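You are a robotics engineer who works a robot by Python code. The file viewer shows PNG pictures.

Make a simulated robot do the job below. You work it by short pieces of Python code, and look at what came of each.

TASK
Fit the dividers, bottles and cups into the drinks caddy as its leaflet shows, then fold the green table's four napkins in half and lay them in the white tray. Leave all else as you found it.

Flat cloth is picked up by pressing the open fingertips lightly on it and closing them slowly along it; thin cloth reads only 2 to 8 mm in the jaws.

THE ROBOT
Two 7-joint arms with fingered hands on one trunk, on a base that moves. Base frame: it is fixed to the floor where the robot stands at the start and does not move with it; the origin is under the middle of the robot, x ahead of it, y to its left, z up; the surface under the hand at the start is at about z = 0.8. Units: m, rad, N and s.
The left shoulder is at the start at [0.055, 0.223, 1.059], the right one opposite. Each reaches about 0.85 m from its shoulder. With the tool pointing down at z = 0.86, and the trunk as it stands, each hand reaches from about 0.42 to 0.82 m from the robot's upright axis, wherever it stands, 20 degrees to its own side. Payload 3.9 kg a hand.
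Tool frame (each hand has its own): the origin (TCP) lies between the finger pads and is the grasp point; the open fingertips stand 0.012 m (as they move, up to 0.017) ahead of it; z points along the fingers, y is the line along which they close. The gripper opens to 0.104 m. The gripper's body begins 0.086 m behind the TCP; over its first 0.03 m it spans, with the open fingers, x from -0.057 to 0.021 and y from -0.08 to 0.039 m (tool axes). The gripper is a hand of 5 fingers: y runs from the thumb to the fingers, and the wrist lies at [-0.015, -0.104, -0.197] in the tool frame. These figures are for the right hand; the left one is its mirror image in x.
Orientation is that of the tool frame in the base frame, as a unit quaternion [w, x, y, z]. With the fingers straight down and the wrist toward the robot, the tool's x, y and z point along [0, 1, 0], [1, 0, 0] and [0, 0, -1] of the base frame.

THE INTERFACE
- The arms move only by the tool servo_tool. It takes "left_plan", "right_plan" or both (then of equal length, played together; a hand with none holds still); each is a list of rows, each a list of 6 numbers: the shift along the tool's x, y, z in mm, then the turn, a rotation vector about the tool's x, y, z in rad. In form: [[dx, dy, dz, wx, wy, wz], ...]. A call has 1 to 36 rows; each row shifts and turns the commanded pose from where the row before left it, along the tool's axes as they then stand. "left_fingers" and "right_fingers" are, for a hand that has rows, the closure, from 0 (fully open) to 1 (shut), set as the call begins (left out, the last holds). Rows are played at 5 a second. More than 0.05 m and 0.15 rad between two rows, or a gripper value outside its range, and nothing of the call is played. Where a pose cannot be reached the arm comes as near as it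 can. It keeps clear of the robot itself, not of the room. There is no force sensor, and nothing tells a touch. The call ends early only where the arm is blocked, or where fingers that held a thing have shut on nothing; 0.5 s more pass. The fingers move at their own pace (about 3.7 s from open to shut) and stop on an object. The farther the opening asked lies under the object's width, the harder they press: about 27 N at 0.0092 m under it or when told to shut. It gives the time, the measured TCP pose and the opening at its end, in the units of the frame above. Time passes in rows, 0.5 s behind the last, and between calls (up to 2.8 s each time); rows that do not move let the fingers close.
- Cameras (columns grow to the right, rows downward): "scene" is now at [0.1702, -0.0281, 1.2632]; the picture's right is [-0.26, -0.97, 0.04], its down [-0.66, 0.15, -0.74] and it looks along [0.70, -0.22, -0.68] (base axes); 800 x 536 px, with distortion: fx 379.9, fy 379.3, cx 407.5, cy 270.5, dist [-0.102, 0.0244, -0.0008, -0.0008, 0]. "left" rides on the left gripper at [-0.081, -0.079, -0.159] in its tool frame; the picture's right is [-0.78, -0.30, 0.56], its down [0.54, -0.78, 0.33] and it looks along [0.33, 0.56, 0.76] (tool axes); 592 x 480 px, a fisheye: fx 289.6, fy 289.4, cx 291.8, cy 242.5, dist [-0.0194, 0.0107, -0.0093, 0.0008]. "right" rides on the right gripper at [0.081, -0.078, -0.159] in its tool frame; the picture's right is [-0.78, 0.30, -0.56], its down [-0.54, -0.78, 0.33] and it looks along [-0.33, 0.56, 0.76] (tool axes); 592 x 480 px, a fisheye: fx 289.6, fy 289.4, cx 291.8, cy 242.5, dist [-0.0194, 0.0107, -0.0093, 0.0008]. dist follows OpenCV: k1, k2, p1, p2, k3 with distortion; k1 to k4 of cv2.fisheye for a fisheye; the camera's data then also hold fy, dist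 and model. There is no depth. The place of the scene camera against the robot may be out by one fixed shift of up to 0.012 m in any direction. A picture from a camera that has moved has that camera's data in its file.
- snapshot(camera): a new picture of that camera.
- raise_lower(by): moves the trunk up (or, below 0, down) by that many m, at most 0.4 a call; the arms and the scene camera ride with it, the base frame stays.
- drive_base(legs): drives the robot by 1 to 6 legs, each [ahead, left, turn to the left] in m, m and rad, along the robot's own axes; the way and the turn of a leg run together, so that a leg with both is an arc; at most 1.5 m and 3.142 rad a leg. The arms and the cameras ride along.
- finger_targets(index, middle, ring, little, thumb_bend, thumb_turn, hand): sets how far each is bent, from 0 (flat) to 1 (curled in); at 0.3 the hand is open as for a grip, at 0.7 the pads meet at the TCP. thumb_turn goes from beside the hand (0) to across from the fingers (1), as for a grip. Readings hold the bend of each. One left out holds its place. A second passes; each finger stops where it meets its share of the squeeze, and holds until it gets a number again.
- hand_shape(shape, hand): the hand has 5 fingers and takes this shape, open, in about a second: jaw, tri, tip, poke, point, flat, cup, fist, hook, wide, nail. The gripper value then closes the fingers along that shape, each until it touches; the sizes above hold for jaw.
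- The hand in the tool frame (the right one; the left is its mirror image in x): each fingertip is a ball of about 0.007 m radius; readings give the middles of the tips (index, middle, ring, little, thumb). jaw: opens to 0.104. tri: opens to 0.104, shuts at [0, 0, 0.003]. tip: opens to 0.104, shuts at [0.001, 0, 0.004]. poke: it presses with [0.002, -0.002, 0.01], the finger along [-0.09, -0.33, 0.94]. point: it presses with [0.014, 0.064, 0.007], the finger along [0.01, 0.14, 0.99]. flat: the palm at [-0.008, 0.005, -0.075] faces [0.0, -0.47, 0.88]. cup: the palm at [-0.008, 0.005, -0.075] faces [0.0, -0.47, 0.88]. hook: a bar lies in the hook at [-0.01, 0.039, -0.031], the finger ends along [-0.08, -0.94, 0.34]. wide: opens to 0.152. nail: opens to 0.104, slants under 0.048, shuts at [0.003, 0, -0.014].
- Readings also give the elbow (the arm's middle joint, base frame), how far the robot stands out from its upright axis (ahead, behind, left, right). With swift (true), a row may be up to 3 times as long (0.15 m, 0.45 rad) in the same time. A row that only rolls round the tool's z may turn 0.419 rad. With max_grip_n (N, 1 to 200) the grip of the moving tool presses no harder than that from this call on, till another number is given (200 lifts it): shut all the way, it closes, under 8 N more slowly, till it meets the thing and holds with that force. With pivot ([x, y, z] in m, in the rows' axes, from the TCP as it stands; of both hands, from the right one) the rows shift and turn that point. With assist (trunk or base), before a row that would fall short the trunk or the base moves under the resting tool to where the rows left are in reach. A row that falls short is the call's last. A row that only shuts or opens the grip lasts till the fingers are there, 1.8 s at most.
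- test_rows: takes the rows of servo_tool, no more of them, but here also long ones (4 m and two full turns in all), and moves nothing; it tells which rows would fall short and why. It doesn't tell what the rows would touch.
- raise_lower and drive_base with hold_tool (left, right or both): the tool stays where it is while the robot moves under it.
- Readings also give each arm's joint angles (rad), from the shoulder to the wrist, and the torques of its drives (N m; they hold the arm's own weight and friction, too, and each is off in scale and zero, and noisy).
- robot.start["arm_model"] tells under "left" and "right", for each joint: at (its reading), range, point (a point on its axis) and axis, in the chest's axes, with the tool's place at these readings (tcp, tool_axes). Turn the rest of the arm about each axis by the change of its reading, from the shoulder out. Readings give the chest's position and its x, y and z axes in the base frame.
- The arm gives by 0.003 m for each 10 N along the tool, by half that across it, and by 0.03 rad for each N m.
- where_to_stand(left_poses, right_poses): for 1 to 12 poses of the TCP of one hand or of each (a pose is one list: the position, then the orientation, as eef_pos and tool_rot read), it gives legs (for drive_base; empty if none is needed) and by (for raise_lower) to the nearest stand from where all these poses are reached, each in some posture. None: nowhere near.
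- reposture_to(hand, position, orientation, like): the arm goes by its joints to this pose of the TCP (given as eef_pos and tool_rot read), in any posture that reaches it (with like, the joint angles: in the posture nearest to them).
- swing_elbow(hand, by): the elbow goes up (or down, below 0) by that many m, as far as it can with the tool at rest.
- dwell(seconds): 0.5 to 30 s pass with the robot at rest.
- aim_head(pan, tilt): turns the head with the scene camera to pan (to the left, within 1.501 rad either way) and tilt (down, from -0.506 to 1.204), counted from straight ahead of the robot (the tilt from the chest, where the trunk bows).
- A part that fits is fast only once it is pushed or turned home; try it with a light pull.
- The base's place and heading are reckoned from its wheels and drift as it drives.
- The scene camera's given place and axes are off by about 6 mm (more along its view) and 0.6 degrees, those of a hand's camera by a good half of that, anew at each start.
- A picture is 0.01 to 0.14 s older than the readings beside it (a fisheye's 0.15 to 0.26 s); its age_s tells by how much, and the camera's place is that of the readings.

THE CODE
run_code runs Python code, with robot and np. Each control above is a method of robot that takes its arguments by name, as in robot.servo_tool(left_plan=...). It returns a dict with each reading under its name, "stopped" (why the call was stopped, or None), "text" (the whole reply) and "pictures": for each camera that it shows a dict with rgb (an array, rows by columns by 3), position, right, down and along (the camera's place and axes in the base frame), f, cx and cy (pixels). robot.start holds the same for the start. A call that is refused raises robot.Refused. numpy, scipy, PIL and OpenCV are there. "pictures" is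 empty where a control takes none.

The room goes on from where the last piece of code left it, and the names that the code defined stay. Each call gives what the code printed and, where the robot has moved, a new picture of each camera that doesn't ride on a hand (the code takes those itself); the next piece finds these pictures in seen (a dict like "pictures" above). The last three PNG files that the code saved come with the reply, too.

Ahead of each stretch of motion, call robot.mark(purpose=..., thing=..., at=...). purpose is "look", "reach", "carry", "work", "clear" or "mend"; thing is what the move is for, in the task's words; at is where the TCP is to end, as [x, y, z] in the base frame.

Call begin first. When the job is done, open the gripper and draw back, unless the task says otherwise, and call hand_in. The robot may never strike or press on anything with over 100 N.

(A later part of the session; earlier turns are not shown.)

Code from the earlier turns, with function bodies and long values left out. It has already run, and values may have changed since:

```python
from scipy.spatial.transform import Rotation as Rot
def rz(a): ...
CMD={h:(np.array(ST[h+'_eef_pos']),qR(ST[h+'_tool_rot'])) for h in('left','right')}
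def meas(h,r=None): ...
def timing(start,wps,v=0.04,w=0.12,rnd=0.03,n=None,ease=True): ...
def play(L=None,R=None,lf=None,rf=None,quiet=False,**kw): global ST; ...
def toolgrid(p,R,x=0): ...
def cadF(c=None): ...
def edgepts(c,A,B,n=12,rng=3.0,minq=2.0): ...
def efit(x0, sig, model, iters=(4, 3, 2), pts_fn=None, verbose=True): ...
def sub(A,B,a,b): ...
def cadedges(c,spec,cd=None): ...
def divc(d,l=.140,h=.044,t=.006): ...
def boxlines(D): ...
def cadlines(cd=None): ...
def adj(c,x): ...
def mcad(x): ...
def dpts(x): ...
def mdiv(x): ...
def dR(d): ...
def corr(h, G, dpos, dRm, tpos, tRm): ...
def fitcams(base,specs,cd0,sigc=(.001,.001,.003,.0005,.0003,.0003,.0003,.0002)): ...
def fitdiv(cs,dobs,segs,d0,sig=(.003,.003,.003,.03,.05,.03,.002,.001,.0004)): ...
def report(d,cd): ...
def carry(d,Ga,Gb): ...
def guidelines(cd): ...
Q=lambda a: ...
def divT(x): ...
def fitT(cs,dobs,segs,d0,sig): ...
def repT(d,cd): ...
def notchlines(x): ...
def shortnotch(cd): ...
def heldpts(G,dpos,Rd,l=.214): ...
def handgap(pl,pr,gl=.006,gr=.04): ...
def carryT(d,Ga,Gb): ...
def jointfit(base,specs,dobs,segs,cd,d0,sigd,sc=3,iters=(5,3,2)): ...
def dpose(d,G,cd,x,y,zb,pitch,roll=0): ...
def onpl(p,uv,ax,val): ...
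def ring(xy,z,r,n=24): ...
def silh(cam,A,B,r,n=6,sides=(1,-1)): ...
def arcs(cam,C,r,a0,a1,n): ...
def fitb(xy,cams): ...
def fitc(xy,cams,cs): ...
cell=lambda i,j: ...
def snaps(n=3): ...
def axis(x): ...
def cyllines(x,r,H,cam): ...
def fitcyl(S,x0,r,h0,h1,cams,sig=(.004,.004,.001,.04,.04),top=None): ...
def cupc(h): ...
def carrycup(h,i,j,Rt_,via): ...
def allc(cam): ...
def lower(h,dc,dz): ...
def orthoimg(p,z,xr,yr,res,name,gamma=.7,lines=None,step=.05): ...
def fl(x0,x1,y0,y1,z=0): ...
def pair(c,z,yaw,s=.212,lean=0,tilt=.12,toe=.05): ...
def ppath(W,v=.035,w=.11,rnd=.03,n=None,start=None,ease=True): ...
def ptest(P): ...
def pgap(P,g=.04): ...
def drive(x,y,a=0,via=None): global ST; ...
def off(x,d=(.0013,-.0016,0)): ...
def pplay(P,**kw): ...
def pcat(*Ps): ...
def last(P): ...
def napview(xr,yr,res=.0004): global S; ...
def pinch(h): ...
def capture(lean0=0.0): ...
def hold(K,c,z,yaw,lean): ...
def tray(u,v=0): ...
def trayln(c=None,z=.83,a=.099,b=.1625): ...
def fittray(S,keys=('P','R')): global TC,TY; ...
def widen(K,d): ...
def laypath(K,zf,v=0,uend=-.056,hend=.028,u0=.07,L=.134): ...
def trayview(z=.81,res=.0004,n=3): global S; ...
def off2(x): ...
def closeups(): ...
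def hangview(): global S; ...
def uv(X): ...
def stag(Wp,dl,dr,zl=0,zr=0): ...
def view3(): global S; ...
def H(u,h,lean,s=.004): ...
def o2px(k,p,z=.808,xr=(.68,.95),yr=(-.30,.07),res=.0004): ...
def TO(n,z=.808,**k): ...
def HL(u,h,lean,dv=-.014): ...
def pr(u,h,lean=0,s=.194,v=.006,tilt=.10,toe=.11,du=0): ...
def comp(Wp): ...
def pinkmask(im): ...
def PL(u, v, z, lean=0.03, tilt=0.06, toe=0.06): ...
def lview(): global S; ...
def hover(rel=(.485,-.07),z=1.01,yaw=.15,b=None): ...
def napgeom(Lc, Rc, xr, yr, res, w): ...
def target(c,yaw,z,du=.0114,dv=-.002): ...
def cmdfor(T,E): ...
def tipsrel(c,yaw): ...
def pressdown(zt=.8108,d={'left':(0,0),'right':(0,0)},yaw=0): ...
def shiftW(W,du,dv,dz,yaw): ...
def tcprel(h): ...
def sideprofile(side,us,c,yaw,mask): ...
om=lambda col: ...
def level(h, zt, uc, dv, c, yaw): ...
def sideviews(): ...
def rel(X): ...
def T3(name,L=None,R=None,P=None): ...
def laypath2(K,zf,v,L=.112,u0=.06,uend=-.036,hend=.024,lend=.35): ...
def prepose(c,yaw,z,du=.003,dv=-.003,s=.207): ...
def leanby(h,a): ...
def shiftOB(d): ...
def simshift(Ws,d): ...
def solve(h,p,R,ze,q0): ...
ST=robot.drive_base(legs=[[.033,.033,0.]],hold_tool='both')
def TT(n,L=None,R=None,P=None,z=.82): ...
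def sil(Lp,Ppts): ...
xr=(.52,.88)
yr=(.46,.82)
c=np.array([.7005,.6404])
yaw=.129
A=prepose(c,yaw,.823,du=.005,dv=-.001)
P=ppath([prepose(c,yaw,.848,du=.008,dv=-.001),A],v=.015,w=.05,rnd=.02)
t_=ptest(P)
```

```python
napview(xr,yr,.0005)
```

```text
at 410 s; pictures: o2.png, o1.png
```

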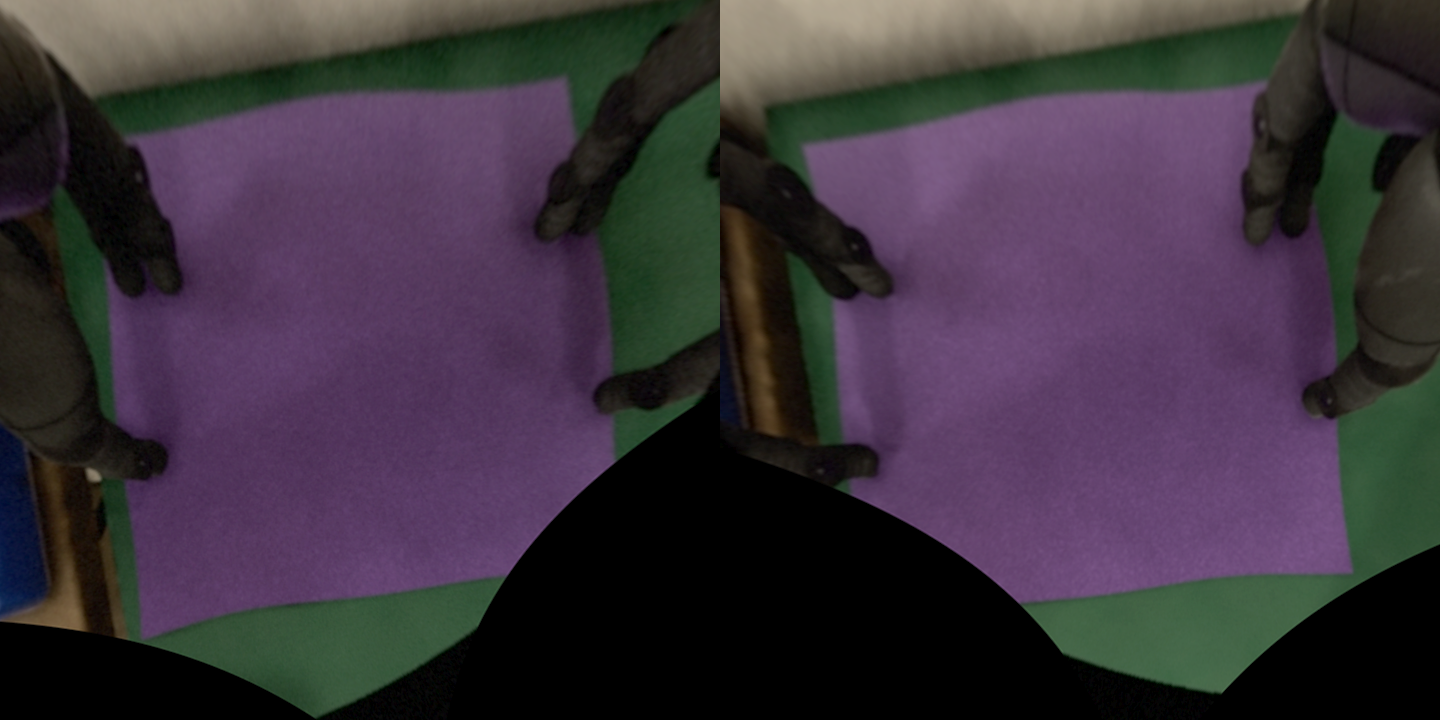

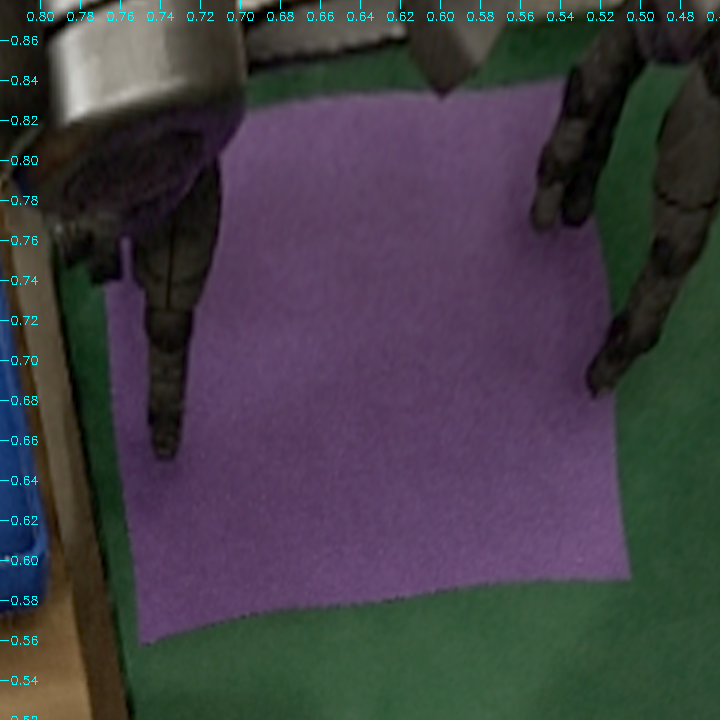

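```python
def level2(h,zt,uc,dv,ang):
    m=pinch(h); Q=Rot.from_rotvec(-ang*(rz(yaw)@[0,1,0])).as_matrix()
    u=(rz(yaw)[:2,:2].T@(m[:2]-c))[0]
    m2=m+np.r_[rz(yaw)[:2,:2]@[uc-u,dv],zt-m[2]]
    return (m2+Q@(CMD[h][0]-m),Q@CMD[h][1])
W={'left':level2('left',.808,.005,.004,.003),'right':level2('right',.808,.005,.002,.011)}
pplay(ppath([W],n=5))
tipsrel(c,yaw); print({k:ST[k] for k in ST if 'fingertips' in k or 'gap' in k})
```

```text
left pos [0.6926 0.7438 0.8126] err mm [-1.5 -3.2  0.3] rot err [-0.006  0.011 -0.005] gap 0.0653 elbow [0.445, 1.035, 1.063] 
   q [1.763, 0.171, -1.772, 1.34, 1.009, -1.131, 1.393] tq [18.18, 0.49, 3.95, -0.38, -0.73, 0.05, -0.13]
right pos [0.7192 0.5392 0.8126] err mm [-1.2 -0.4  2.2] rot err [ 0.     0.006 -0.007] gap 0.0659 elbow [0.38, 0.373, 1.154] 
   q [-0.991, 2.524, 0.686, 1.424, 1.737, -0.415, 0.565] tq [15.82, 3.01, 5.21, -3.0, -0.17, 0.53, -0.01]
left [array([0.0442, 0.0902, 0.809 ]), array([0.0461, 0.108 , 0.808 ]), array([-0.0348,  0.1074,  0.8092])]
right [array([ 0.0444, -0.0894,  0.8092]), array([ 0.0464, -0.1074,  0.8077]), array([-0.035 , -0.107 ,  0.8094])]
{'left_finger_gap': 0.0653, 'left_fingertips': [[-0.0086, 0.04, 0.0044], [0.0094, 0.0398, 0.0043], [0.0251, -0.0072, -0.0557], [0.0366, -0.0077, -0.0625], [-0.0006, -0.0405, 0.0032]], 'right_finger_gap': 0.0659, 'right_fingertips': [[0.009, 0.04, 0.0043], [-0.0091, 0.0401, 0.0047], [-0.0256, -0.0065, -0.0551], [-0.037, -0.0082, -0.0622], [-0.0002, -0.0408, 0.0028]]}
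at 411 s; pictures: scene
```

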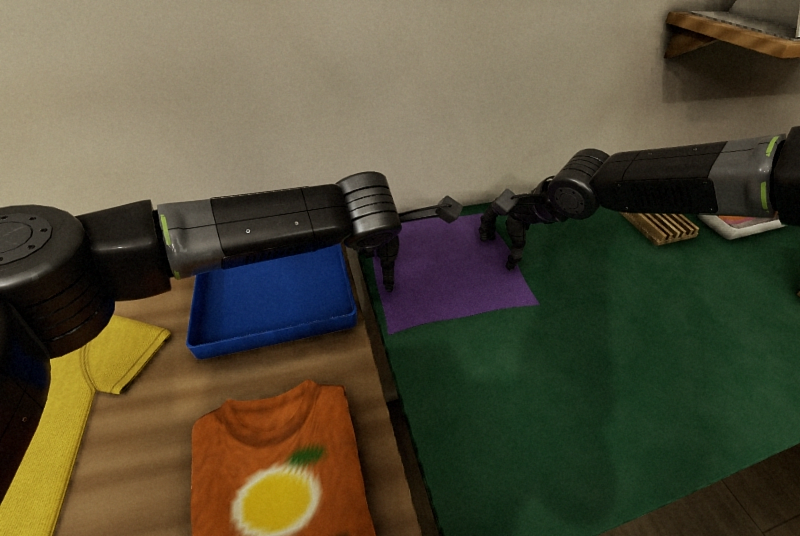

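```python
robot.mark(purpose='work',thing='purple napkin',at=meas('right')[0].tolist())
try:
    play(L=[CMD['left']]*15,R=[CMD['right']]*15,lf=1.,rf=1.,max_grip_n=7)
except RuntimeError as e: print('stop',e)
tipsrel(c,yaw); print({k:ST[k] for k in ST if 'fingertips' in k or 'gap' in k})
```

```text
left pos [0.6926 0.7441 0.8126] err mm [-1.5 -2.9  0.3] rot err [-0.007  0.013 -0.005] gap 0.0 elbow [0.445, 1.035, 1.063] 
   q [1.765, 0.171, -1.77, 1.34, 1.011, -1.131, 1.391] tq [19.05, 0.16, 4.46, -0.2, -0.68, 0.05, -0.17]
right pos [0.7192 0.5399 0.8129] err mm [-1.2  0.3  2.5] rot err [ 0.002  0.004 -0.005] gap 0.0081 elbow [0.379, 0.373, 1.154] 
   q [-0.991, 2.522, 0.686, 1.426, 1.737, -0.414, 0.565] tq [15.74, 1.72, 4.37, -2.9, -0.28, 0.25, 0.0]
left [array([0.0017, 0.0952, 0.81  ]), array([0.0097, 0.1122, 0.8094]), array([0.0004, 0.1049, 0.8091])]
right [array([ 0.0057, -0.0932,  0.8092]), array([ 0.0259, -0.1087,  0.8088]), array([-0.0036, -0.1035,  0.8112])]
{'left_finger_gap': 0.0, 'left_fingertips': [[-0.0088, -0.0028, 0.0032], [0.009, 0.0032, 0.0026], [0.0246, -0.004, -0.0657], [0.0373, -0.0048, -0.07], [0.0007, -0.0052, 0.0034]], 'right_finger_gap': 0.0081, 'right_fingertips': [[0.0086, 0.001, 0.0042], [-0.009, 0.0194, 0.0037], [-0.0258, -0.0043, -0.0661], [-0.0372, -0.0052, -0.0706], [-0.0006, -0.0093, 0.0016]]}
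at 417 s; pictures: scene
```

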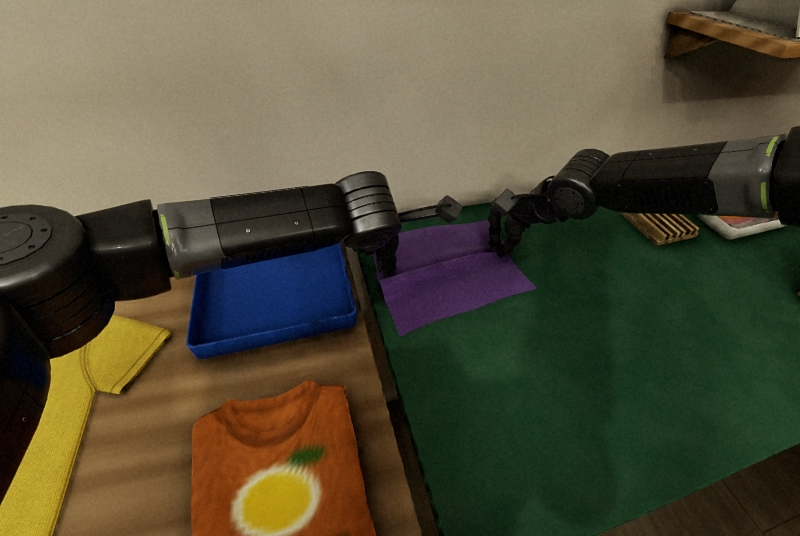

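```python
napview(xr,yr,.0005); sideviews()
```

```text
at 417 s; pictures: o2.png, o1.png, b.png
```

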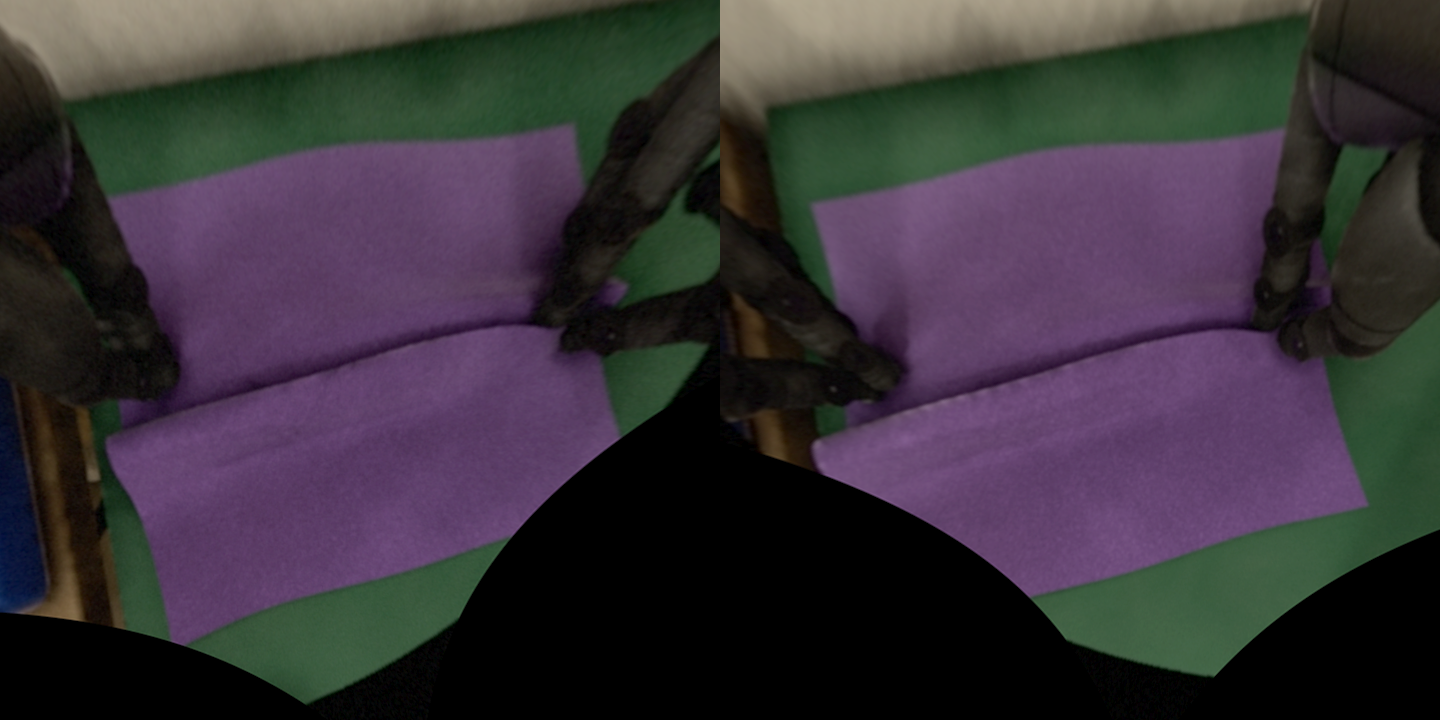

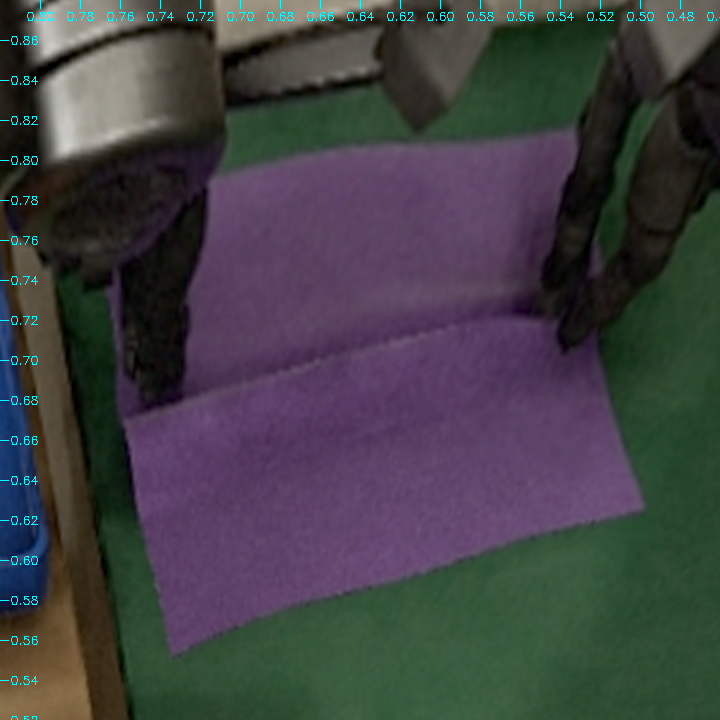

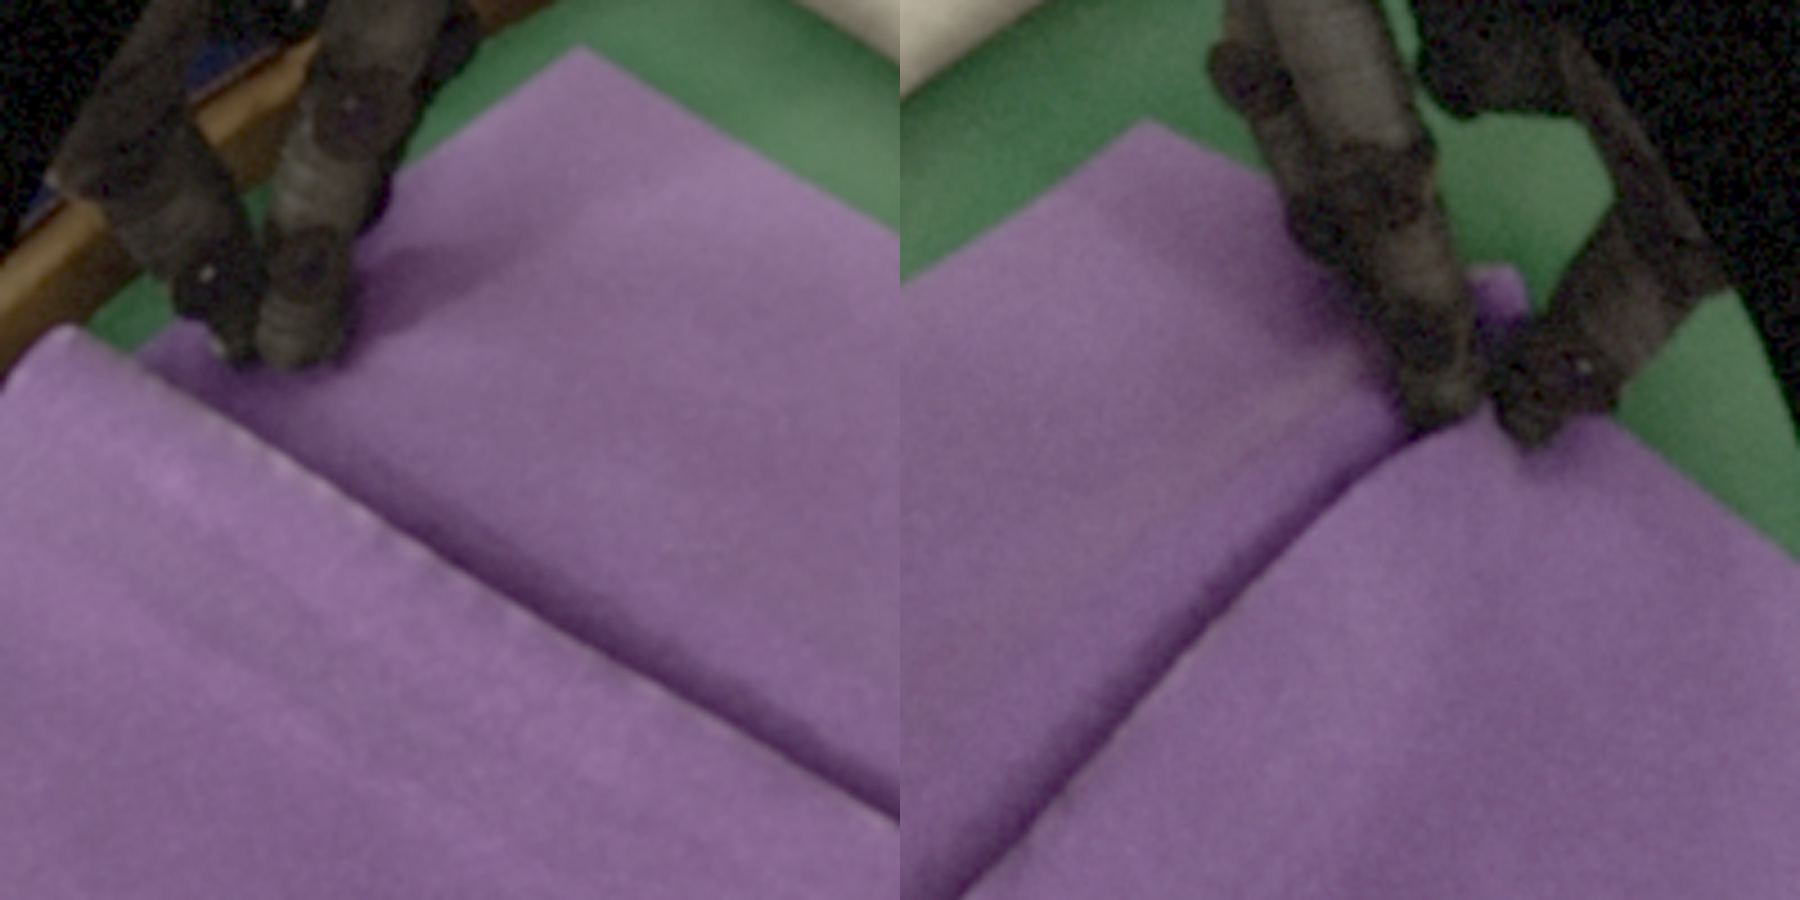

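```python
p,R=CMD['left']; e=meas('left')[0]-p
u0=tcprel('left'); print(u0)
Wd=shiftW(CMD['left'],-.017-u0[0],-.003,-.0006,yaw)
W1=shiftW(CMD['left'],0,0,.02,yaw); W2=(Wd[0]+[0,0,.028],R)
robot.mark(purpose='mend',thing='purple napkin',at=(Wd[0]+e).tolist())
try:
    play(L=timing(CMD['left'],[W1],n=3,ease=False),quiet=True)
except RuntimeError as x: print('stop',x)
ps=timing(CMD['left'],[W2],n=6)+timing(W2,[(Wd[0]+[0,0,.011],R)],n=4)
try:
    play(L=ps,lf=.55,max_grip_n=200)
except RuntimeError as x: print('stop',x)
tipsrel(c,yaw); print({k:ST[k] for k in ST if 'fingertips' in k or 'gap' in k})
```

```text
[0.0055 0.1039]
left pos [0.6708 0.7386 0.8231] err mm [-1.4 -2.5  0.4] rot err [-0.007  0.013 -0.005] gap 0.046 elbow [0.444, 1.04, 1.072] 
   q [1.791, 0.187, -1.77, 1.436, 1.007, -1.18, 1.456] tq [19.06, 0.67, 4.68, -0.48, -0.94, 0.14, -0.16]
left [array([0.0117, 0.0894, 0.8204]), array([0.0152, 0.1071, 0.8191]), array([-0.0473,  0.105 ,  0.8196])]
right [array([ 0.0057, -0.0938,  0.809 ]), array([ 0.0258, -0.1094,  0.8087]), array([-0.0036, -0.1041,  0.811 ])]
{'left_finger_gap': 0.046, 'left_fingertips': [[-0.0083, 0.0297, 0.0034], [0.0098, 0.0311, 0.0035], [0.0257, -0.0067, -0.0549], [0.0361, -0.0088, -0.0619], [0.0005, -0.0307, 0.0033]], 'right_finger_gap': 0.0078, 'right_fingertips': [[0.0086, 0.001, 0.0042], [-0.009, 0.0194, 0.0037], [-0.0258, -0.0043, -0.0661], [-0.0372, -0.0052, -0.0706], [-0.0006, -0.0093, 0.0016]]}
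at 421 s; pictures: scene
```

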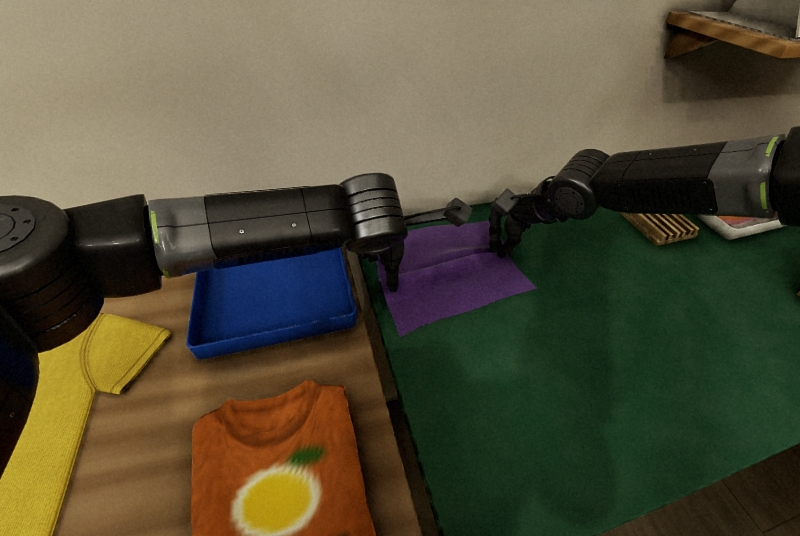

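```python
napview(xr,yr,.0005); sideviews()
```

```text
at 421 s; pictures: o2.png, o1.png, b.png
```

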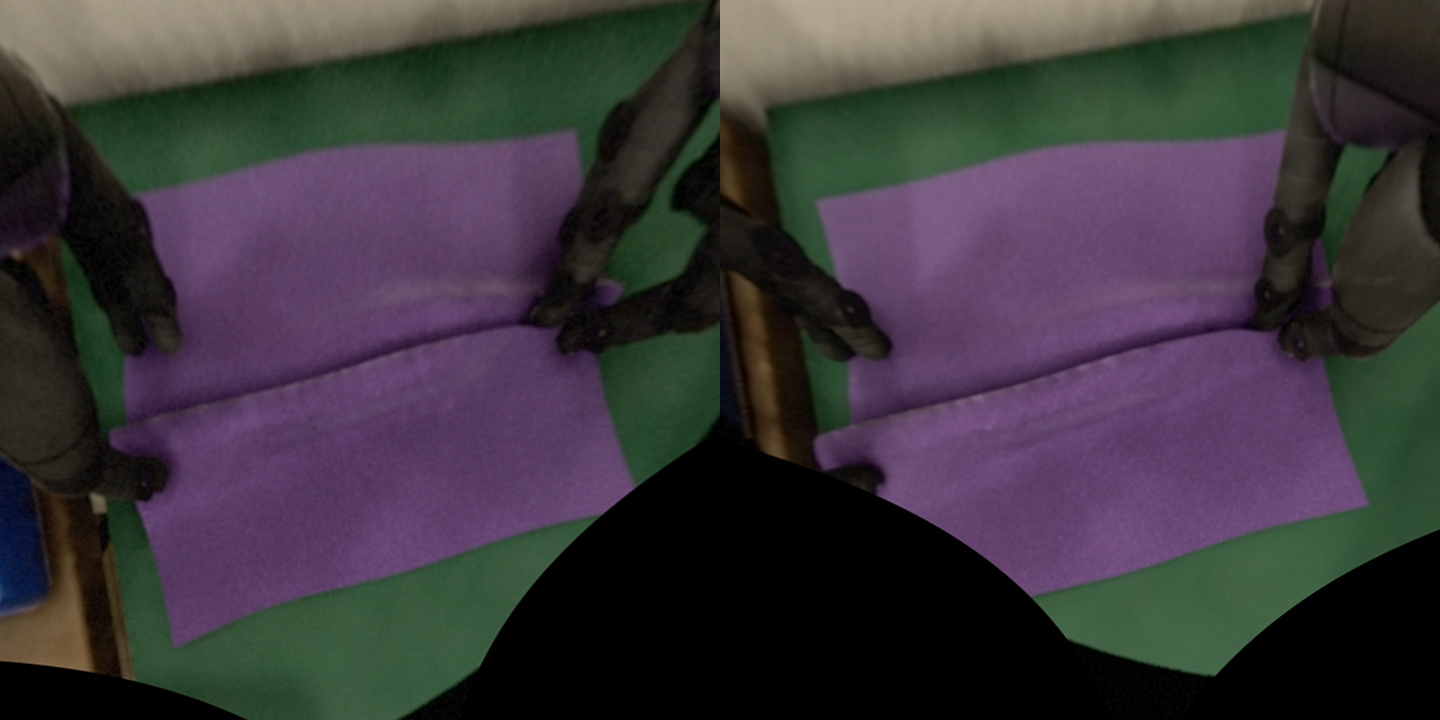

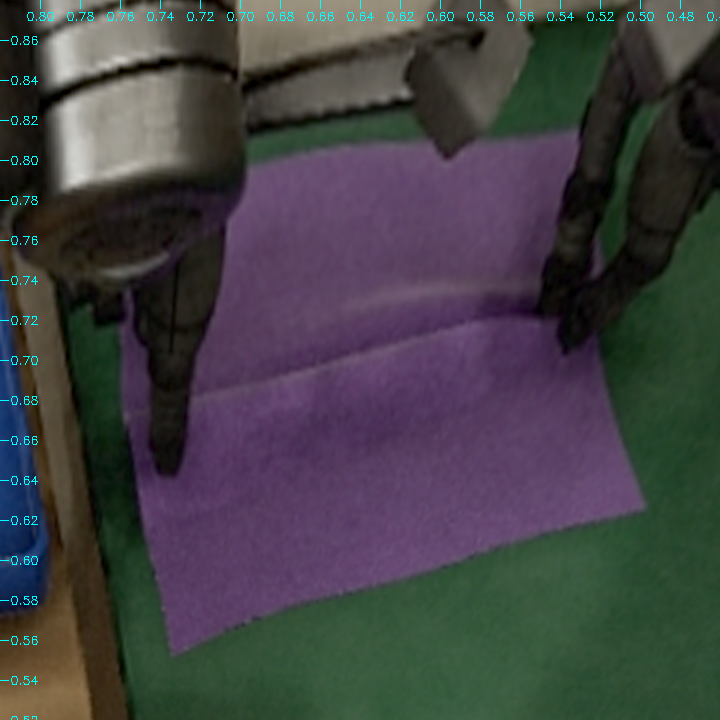

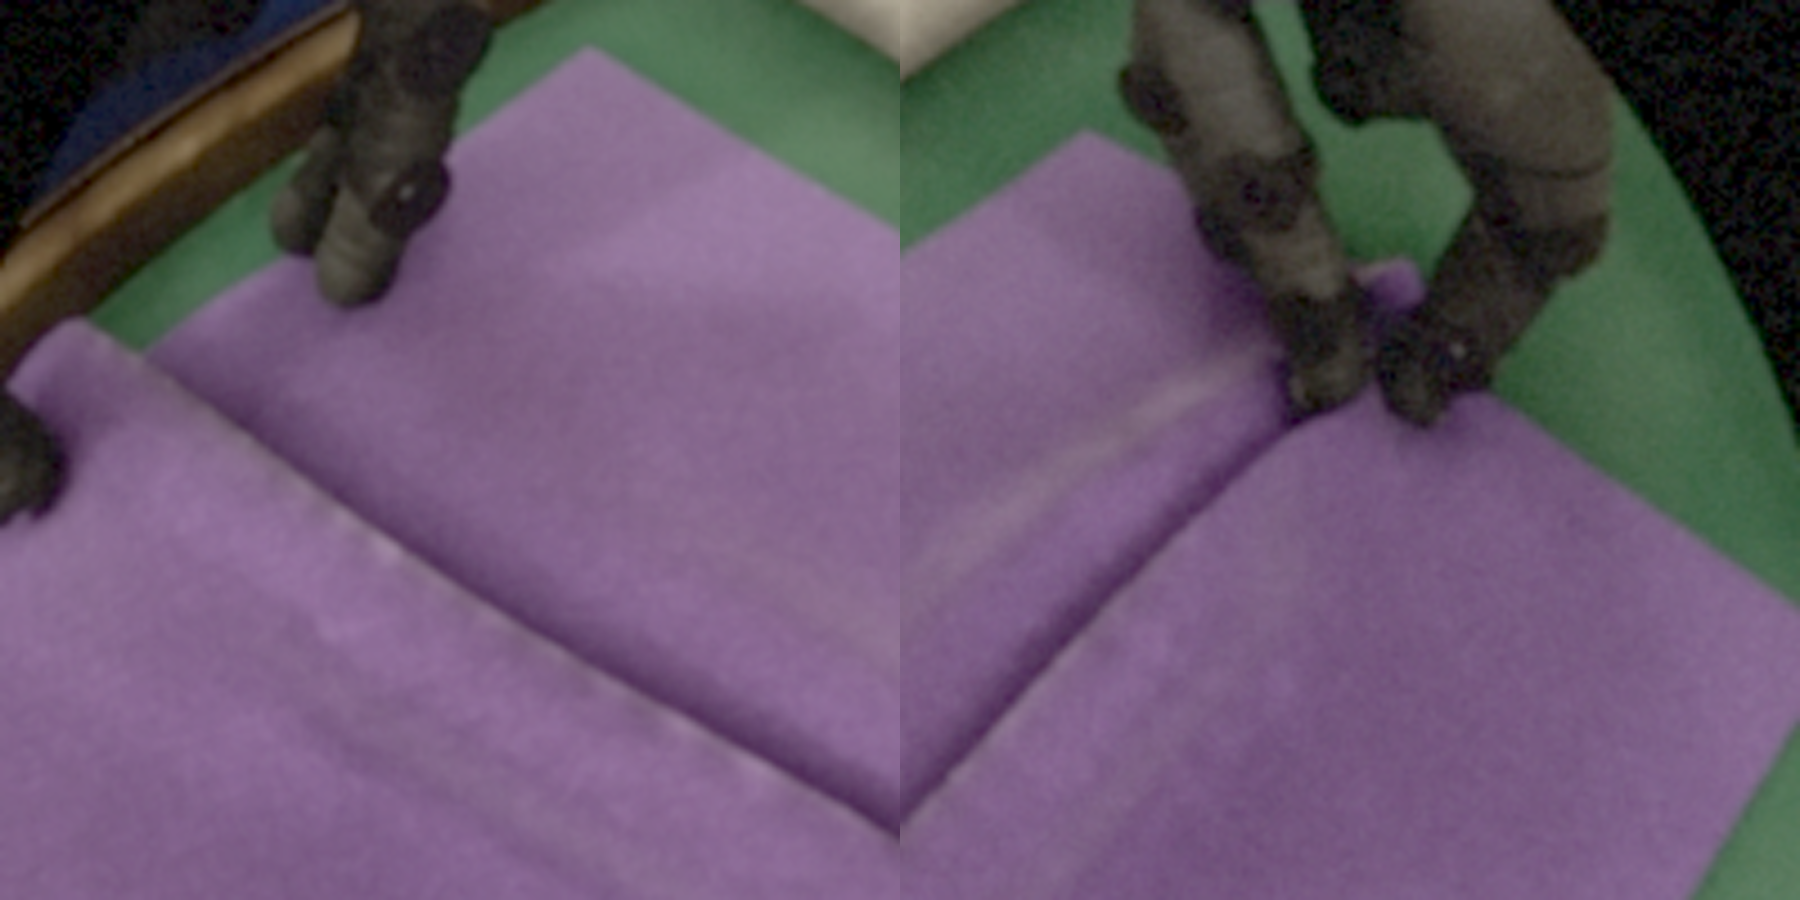

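```python
Wd=level2('left',.8082,-.018,-.001,.004)
play(L=timing(CMD['left'],[Wd],n=5))
tipsrel(c,yaw)
robot.mark(purpose='work',thing='purple napkin',at=meas('left')[0].tolist())
try:
    play(L=[CMD['left']]*11,lf=1.,max_grip_n=7)
except RuntimeError as e: print('stop',e)
tipsrel(c,yaw); print({k:ST[k] for k in ST if 'fingertips' in k or 'gap' in k})
```

```text
left pos [0.6695 0.7372 0.8125] err mm [-1.7 -2.8  1.3] rot err [-0.006  0.009 -0.005] gap 0.0461 elbow [0.444, 1.039, 1.065] 
   q [1.772, 0.182, -1.778, 1.438, 0.977, -1.173, 1.475] tq [17.32, 0.38, 4.34, 0.36, -0.59, 0.2, -0.18]
left [array([0.0103, 0.0881, 0.81  ]), array([0.0137, 0.1059, 0.8088]), array([-0.0487,  0.1038,  0.8088])]
right [array([ 0.0056, -0.0937,  0.809 ]), array([ 0.0257, -0.1093,  0.8087]), array([-0.0037, -0.104 ,  0.811 ])]
left pos [0.6695 0.7374 0.8119] err mm [-1.7 -2.6  0.7] rot err [-0.009  0.009 -0.006] gap 0.0009 elbow [0.444, 1.039, 1.065] 
   q [1.772, 0.183, -1.778, 1.44, 0.976, -1.173, 1.477] tq [18.05, -0.2, 4.47, 0.45, -0.62, 0.04, -0.17]
left [array([-0.022 ,  0.0932,  0.8096]), array([-0.0152,  0.1093,  0.8098]), array([-0.0263,  0.1005,  0.811 ])]
right [array([ 0.0056, -0.0934,  0.809 ]), array([ 0.0252, -0.1087,  0.8109]), array([-0.0037, -0.1037,  0.811 ])]
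{'left_finger_gap': 0.0009, 'left_fingertips': [[-0.0072, -0.0029, 0.0027], [0.0095, 0.002, 0.0015], [0.0253, -0.005, -0.0661], [0.0374, -0.0058, -0.0694], [-0.0006, -0.008, 0.0008]], 'right_finger_gap': 0.0078, 'right_fingertips': [[0.0086, 0.001, 0.0042], [-0.0085, 0.0189, 0.0015], [-0.0258, -0.0043, -0.0661], [-0.0372, -0.0052, -0.0706], [-0.0006, -0.0093, 0.0016]]}
at 427 s; pictures: scene
```

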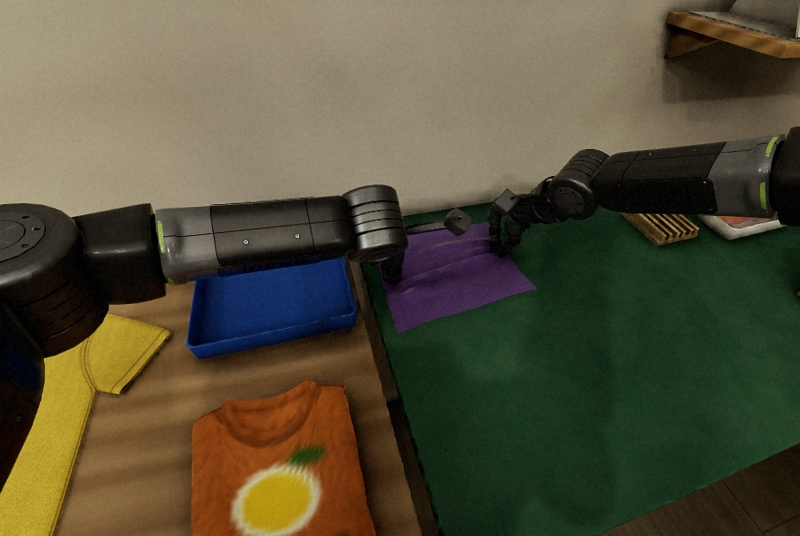

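```python
napview(xr,yr,.0005); sideviews()
```

```text
at 427 s; pictures: o2.png, o1.png, b.png
```

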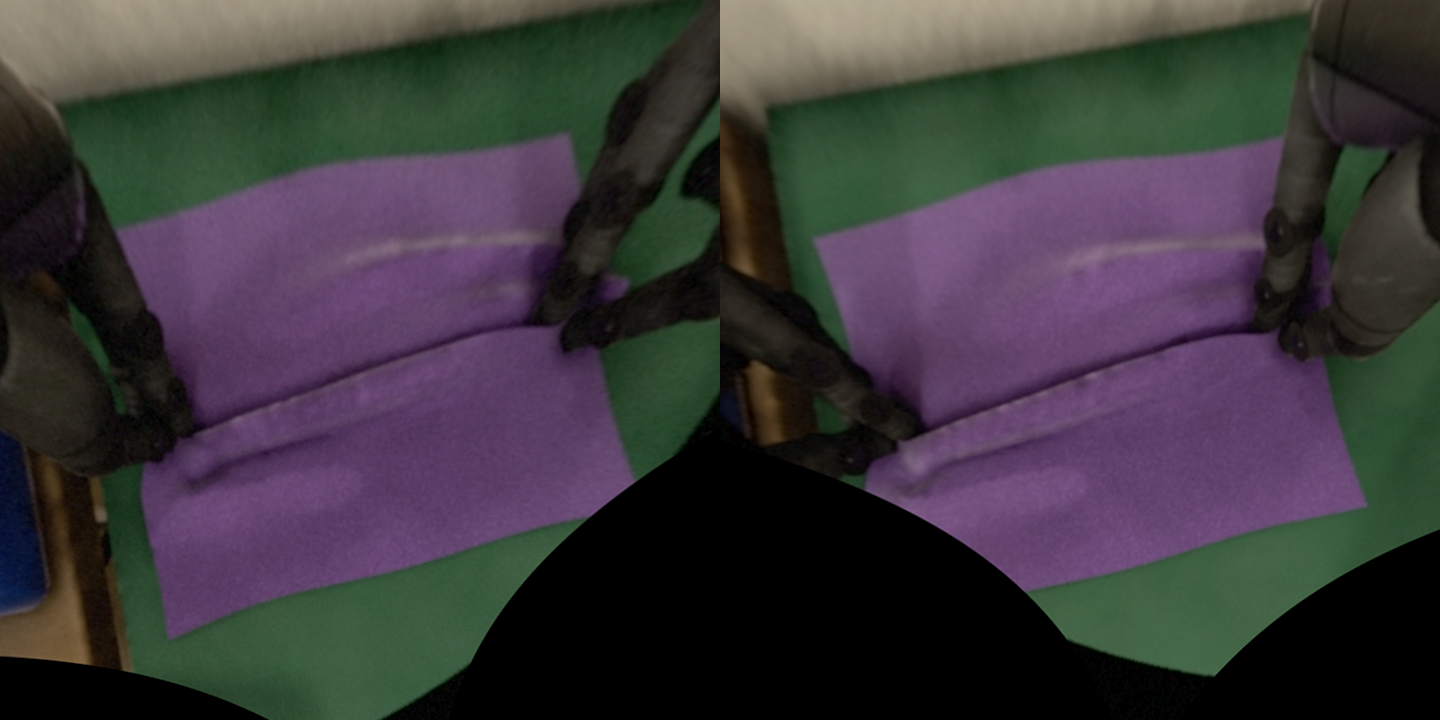

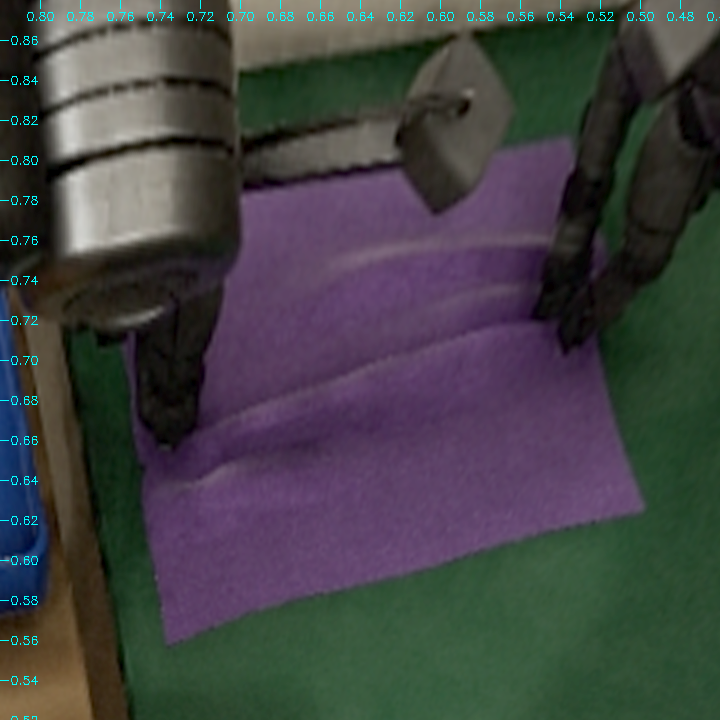

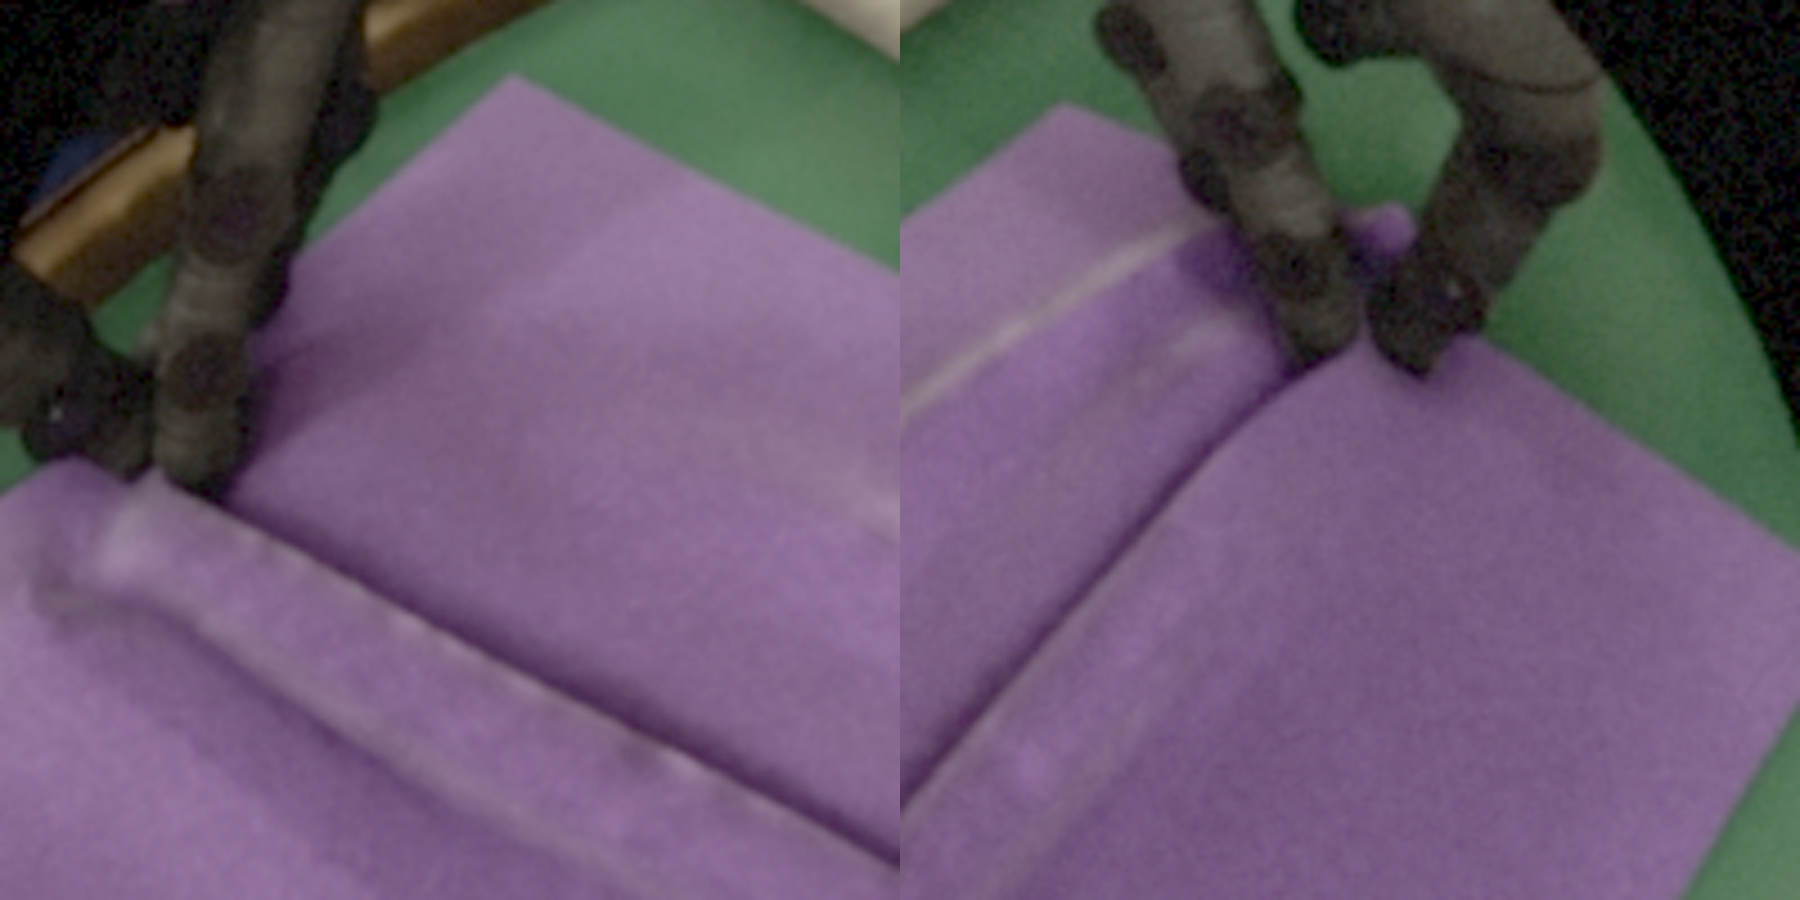

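```python
robot.mark(purpose='work',thing='purple napkin',at=(meas('right')[0]+[0,0,.03]).tolist())
try:
    pplay({h:[CMD[h]] for h in CMD},lf=1.,rf=1.,max_grip_n=12,quiet=True)
except RuntimeError as e: print('stop',e)
print({k:ST[k] for k in ST if 'fingertips' in k or 'gap' in k})
W={'left':shiftW(CMD['left'],.004,.001,.031,yaw),'right':shiftW(CMD['right'],-.004,-.001,.029,yaw)}
try:
    pplay(ppath([W],v=.008))
except RuntimeError as e: print('stop',e)
tipsrel(c,yaw); print({k:ST[k] for k in ST if 'fingertips' in k or 'gap' in k})
```

```text
{'left_finger_gap': 0.002, 'left_fingertips': [[-0.0078, -0.0024, 0.0032], [0.0099, 0.0008, 0.0007], [0.0253, -0.005, -0.0661], [0.0374, -0.0058, -0.0694], [0.0006, -0.0069, 0.0005]], 'right_finger_gap': 0.0057, 'right_fingertips': [[0.0075, 0.0016, 0.0044], [-0.0088, 0.0146, 0.0015], [-0.0258, -0.0043, -0.0661], [-0.0372, -0.0052, -0.0706], [-0.0017, -0.0069, 0.0024]]}
left pos [0.6735 0.7389 0.8428] err mm [-1.5 -2.6  0.6] rot err [-0.009  0.009 -0.006] gap 0.0 elbow [0.443, 1.042, 1.079] 
   q [1.812, 0.192, -1.737, 1.438, 1.025, -1.206, 1.429] tq [19.32, 0.78, 5.12, -0.08, -0.87, 0.02, -0.12]
right pos [0.715  0.5383 0.8403] err mm [-1.5  0.2  0.9] rot err [ 0.001  0.003 -0.007] gap 0.0031 elbow [0.369, 0.366, 1.167] 
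   q [-0.934, 2.498, 0.703, 1.456, 1.763, -0.469, 0.541] tq [17.27, 2.42, 6.08, -3.3, -0.18, 0.69, 0.01]
STOPPED stopped in row 6 (left hand): the held thing left the tool; the commanded pose is now the measured one
stop stopped in row 6 (left hand): the held thing left the tool; the commanded pose is now the measured one
left [array([-0.0119,  0.0922,  0.8396]), array([-0.0105,  0.1101,  0.838 ]), array([-0.0203,  0.1015,  0.8401])]
right [array([ 0.0007, -0.0939,  0.8386]), array([ 0.0155, -0.1105,  0.8387]), array([-0.0003, -0.1072,  0.8397])]
{'left_finger_gap': 0.0, 'left_fingertips': [[-0.0084, 0.0032, 0.0038], [0.0096, 0.0025, 0.0042], [0.0243, -0.0072, -0.0564], [0.0362, -0.0085, -0.0625], [-0.0002, -0.0062, 0.0026]], 'right_finger_gap': 0.0031, 'right_fingertips': [[0.0091, 0.0004, 0.0023], [-0.0089, 0.0134, 0.0012], [-0.0258, -0.0043, -0.0661], [-0.0372, -0.0052, -0.0706], [-0.0039, -0.002, 0.0003]]}
at 429 s; pictures: scene
```

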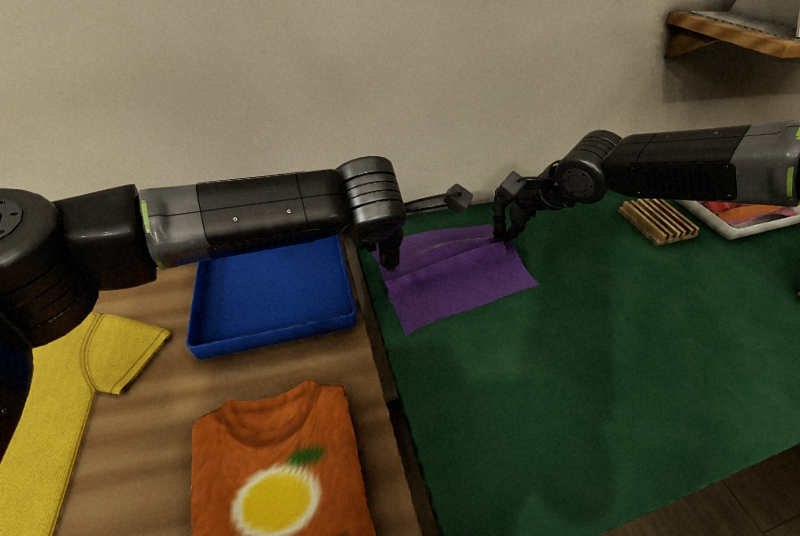

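```python
napview(xr,yr,.0005); sideviews()
```

```text
at 429 s; pictures: o2.png, o1.png, b.png
```

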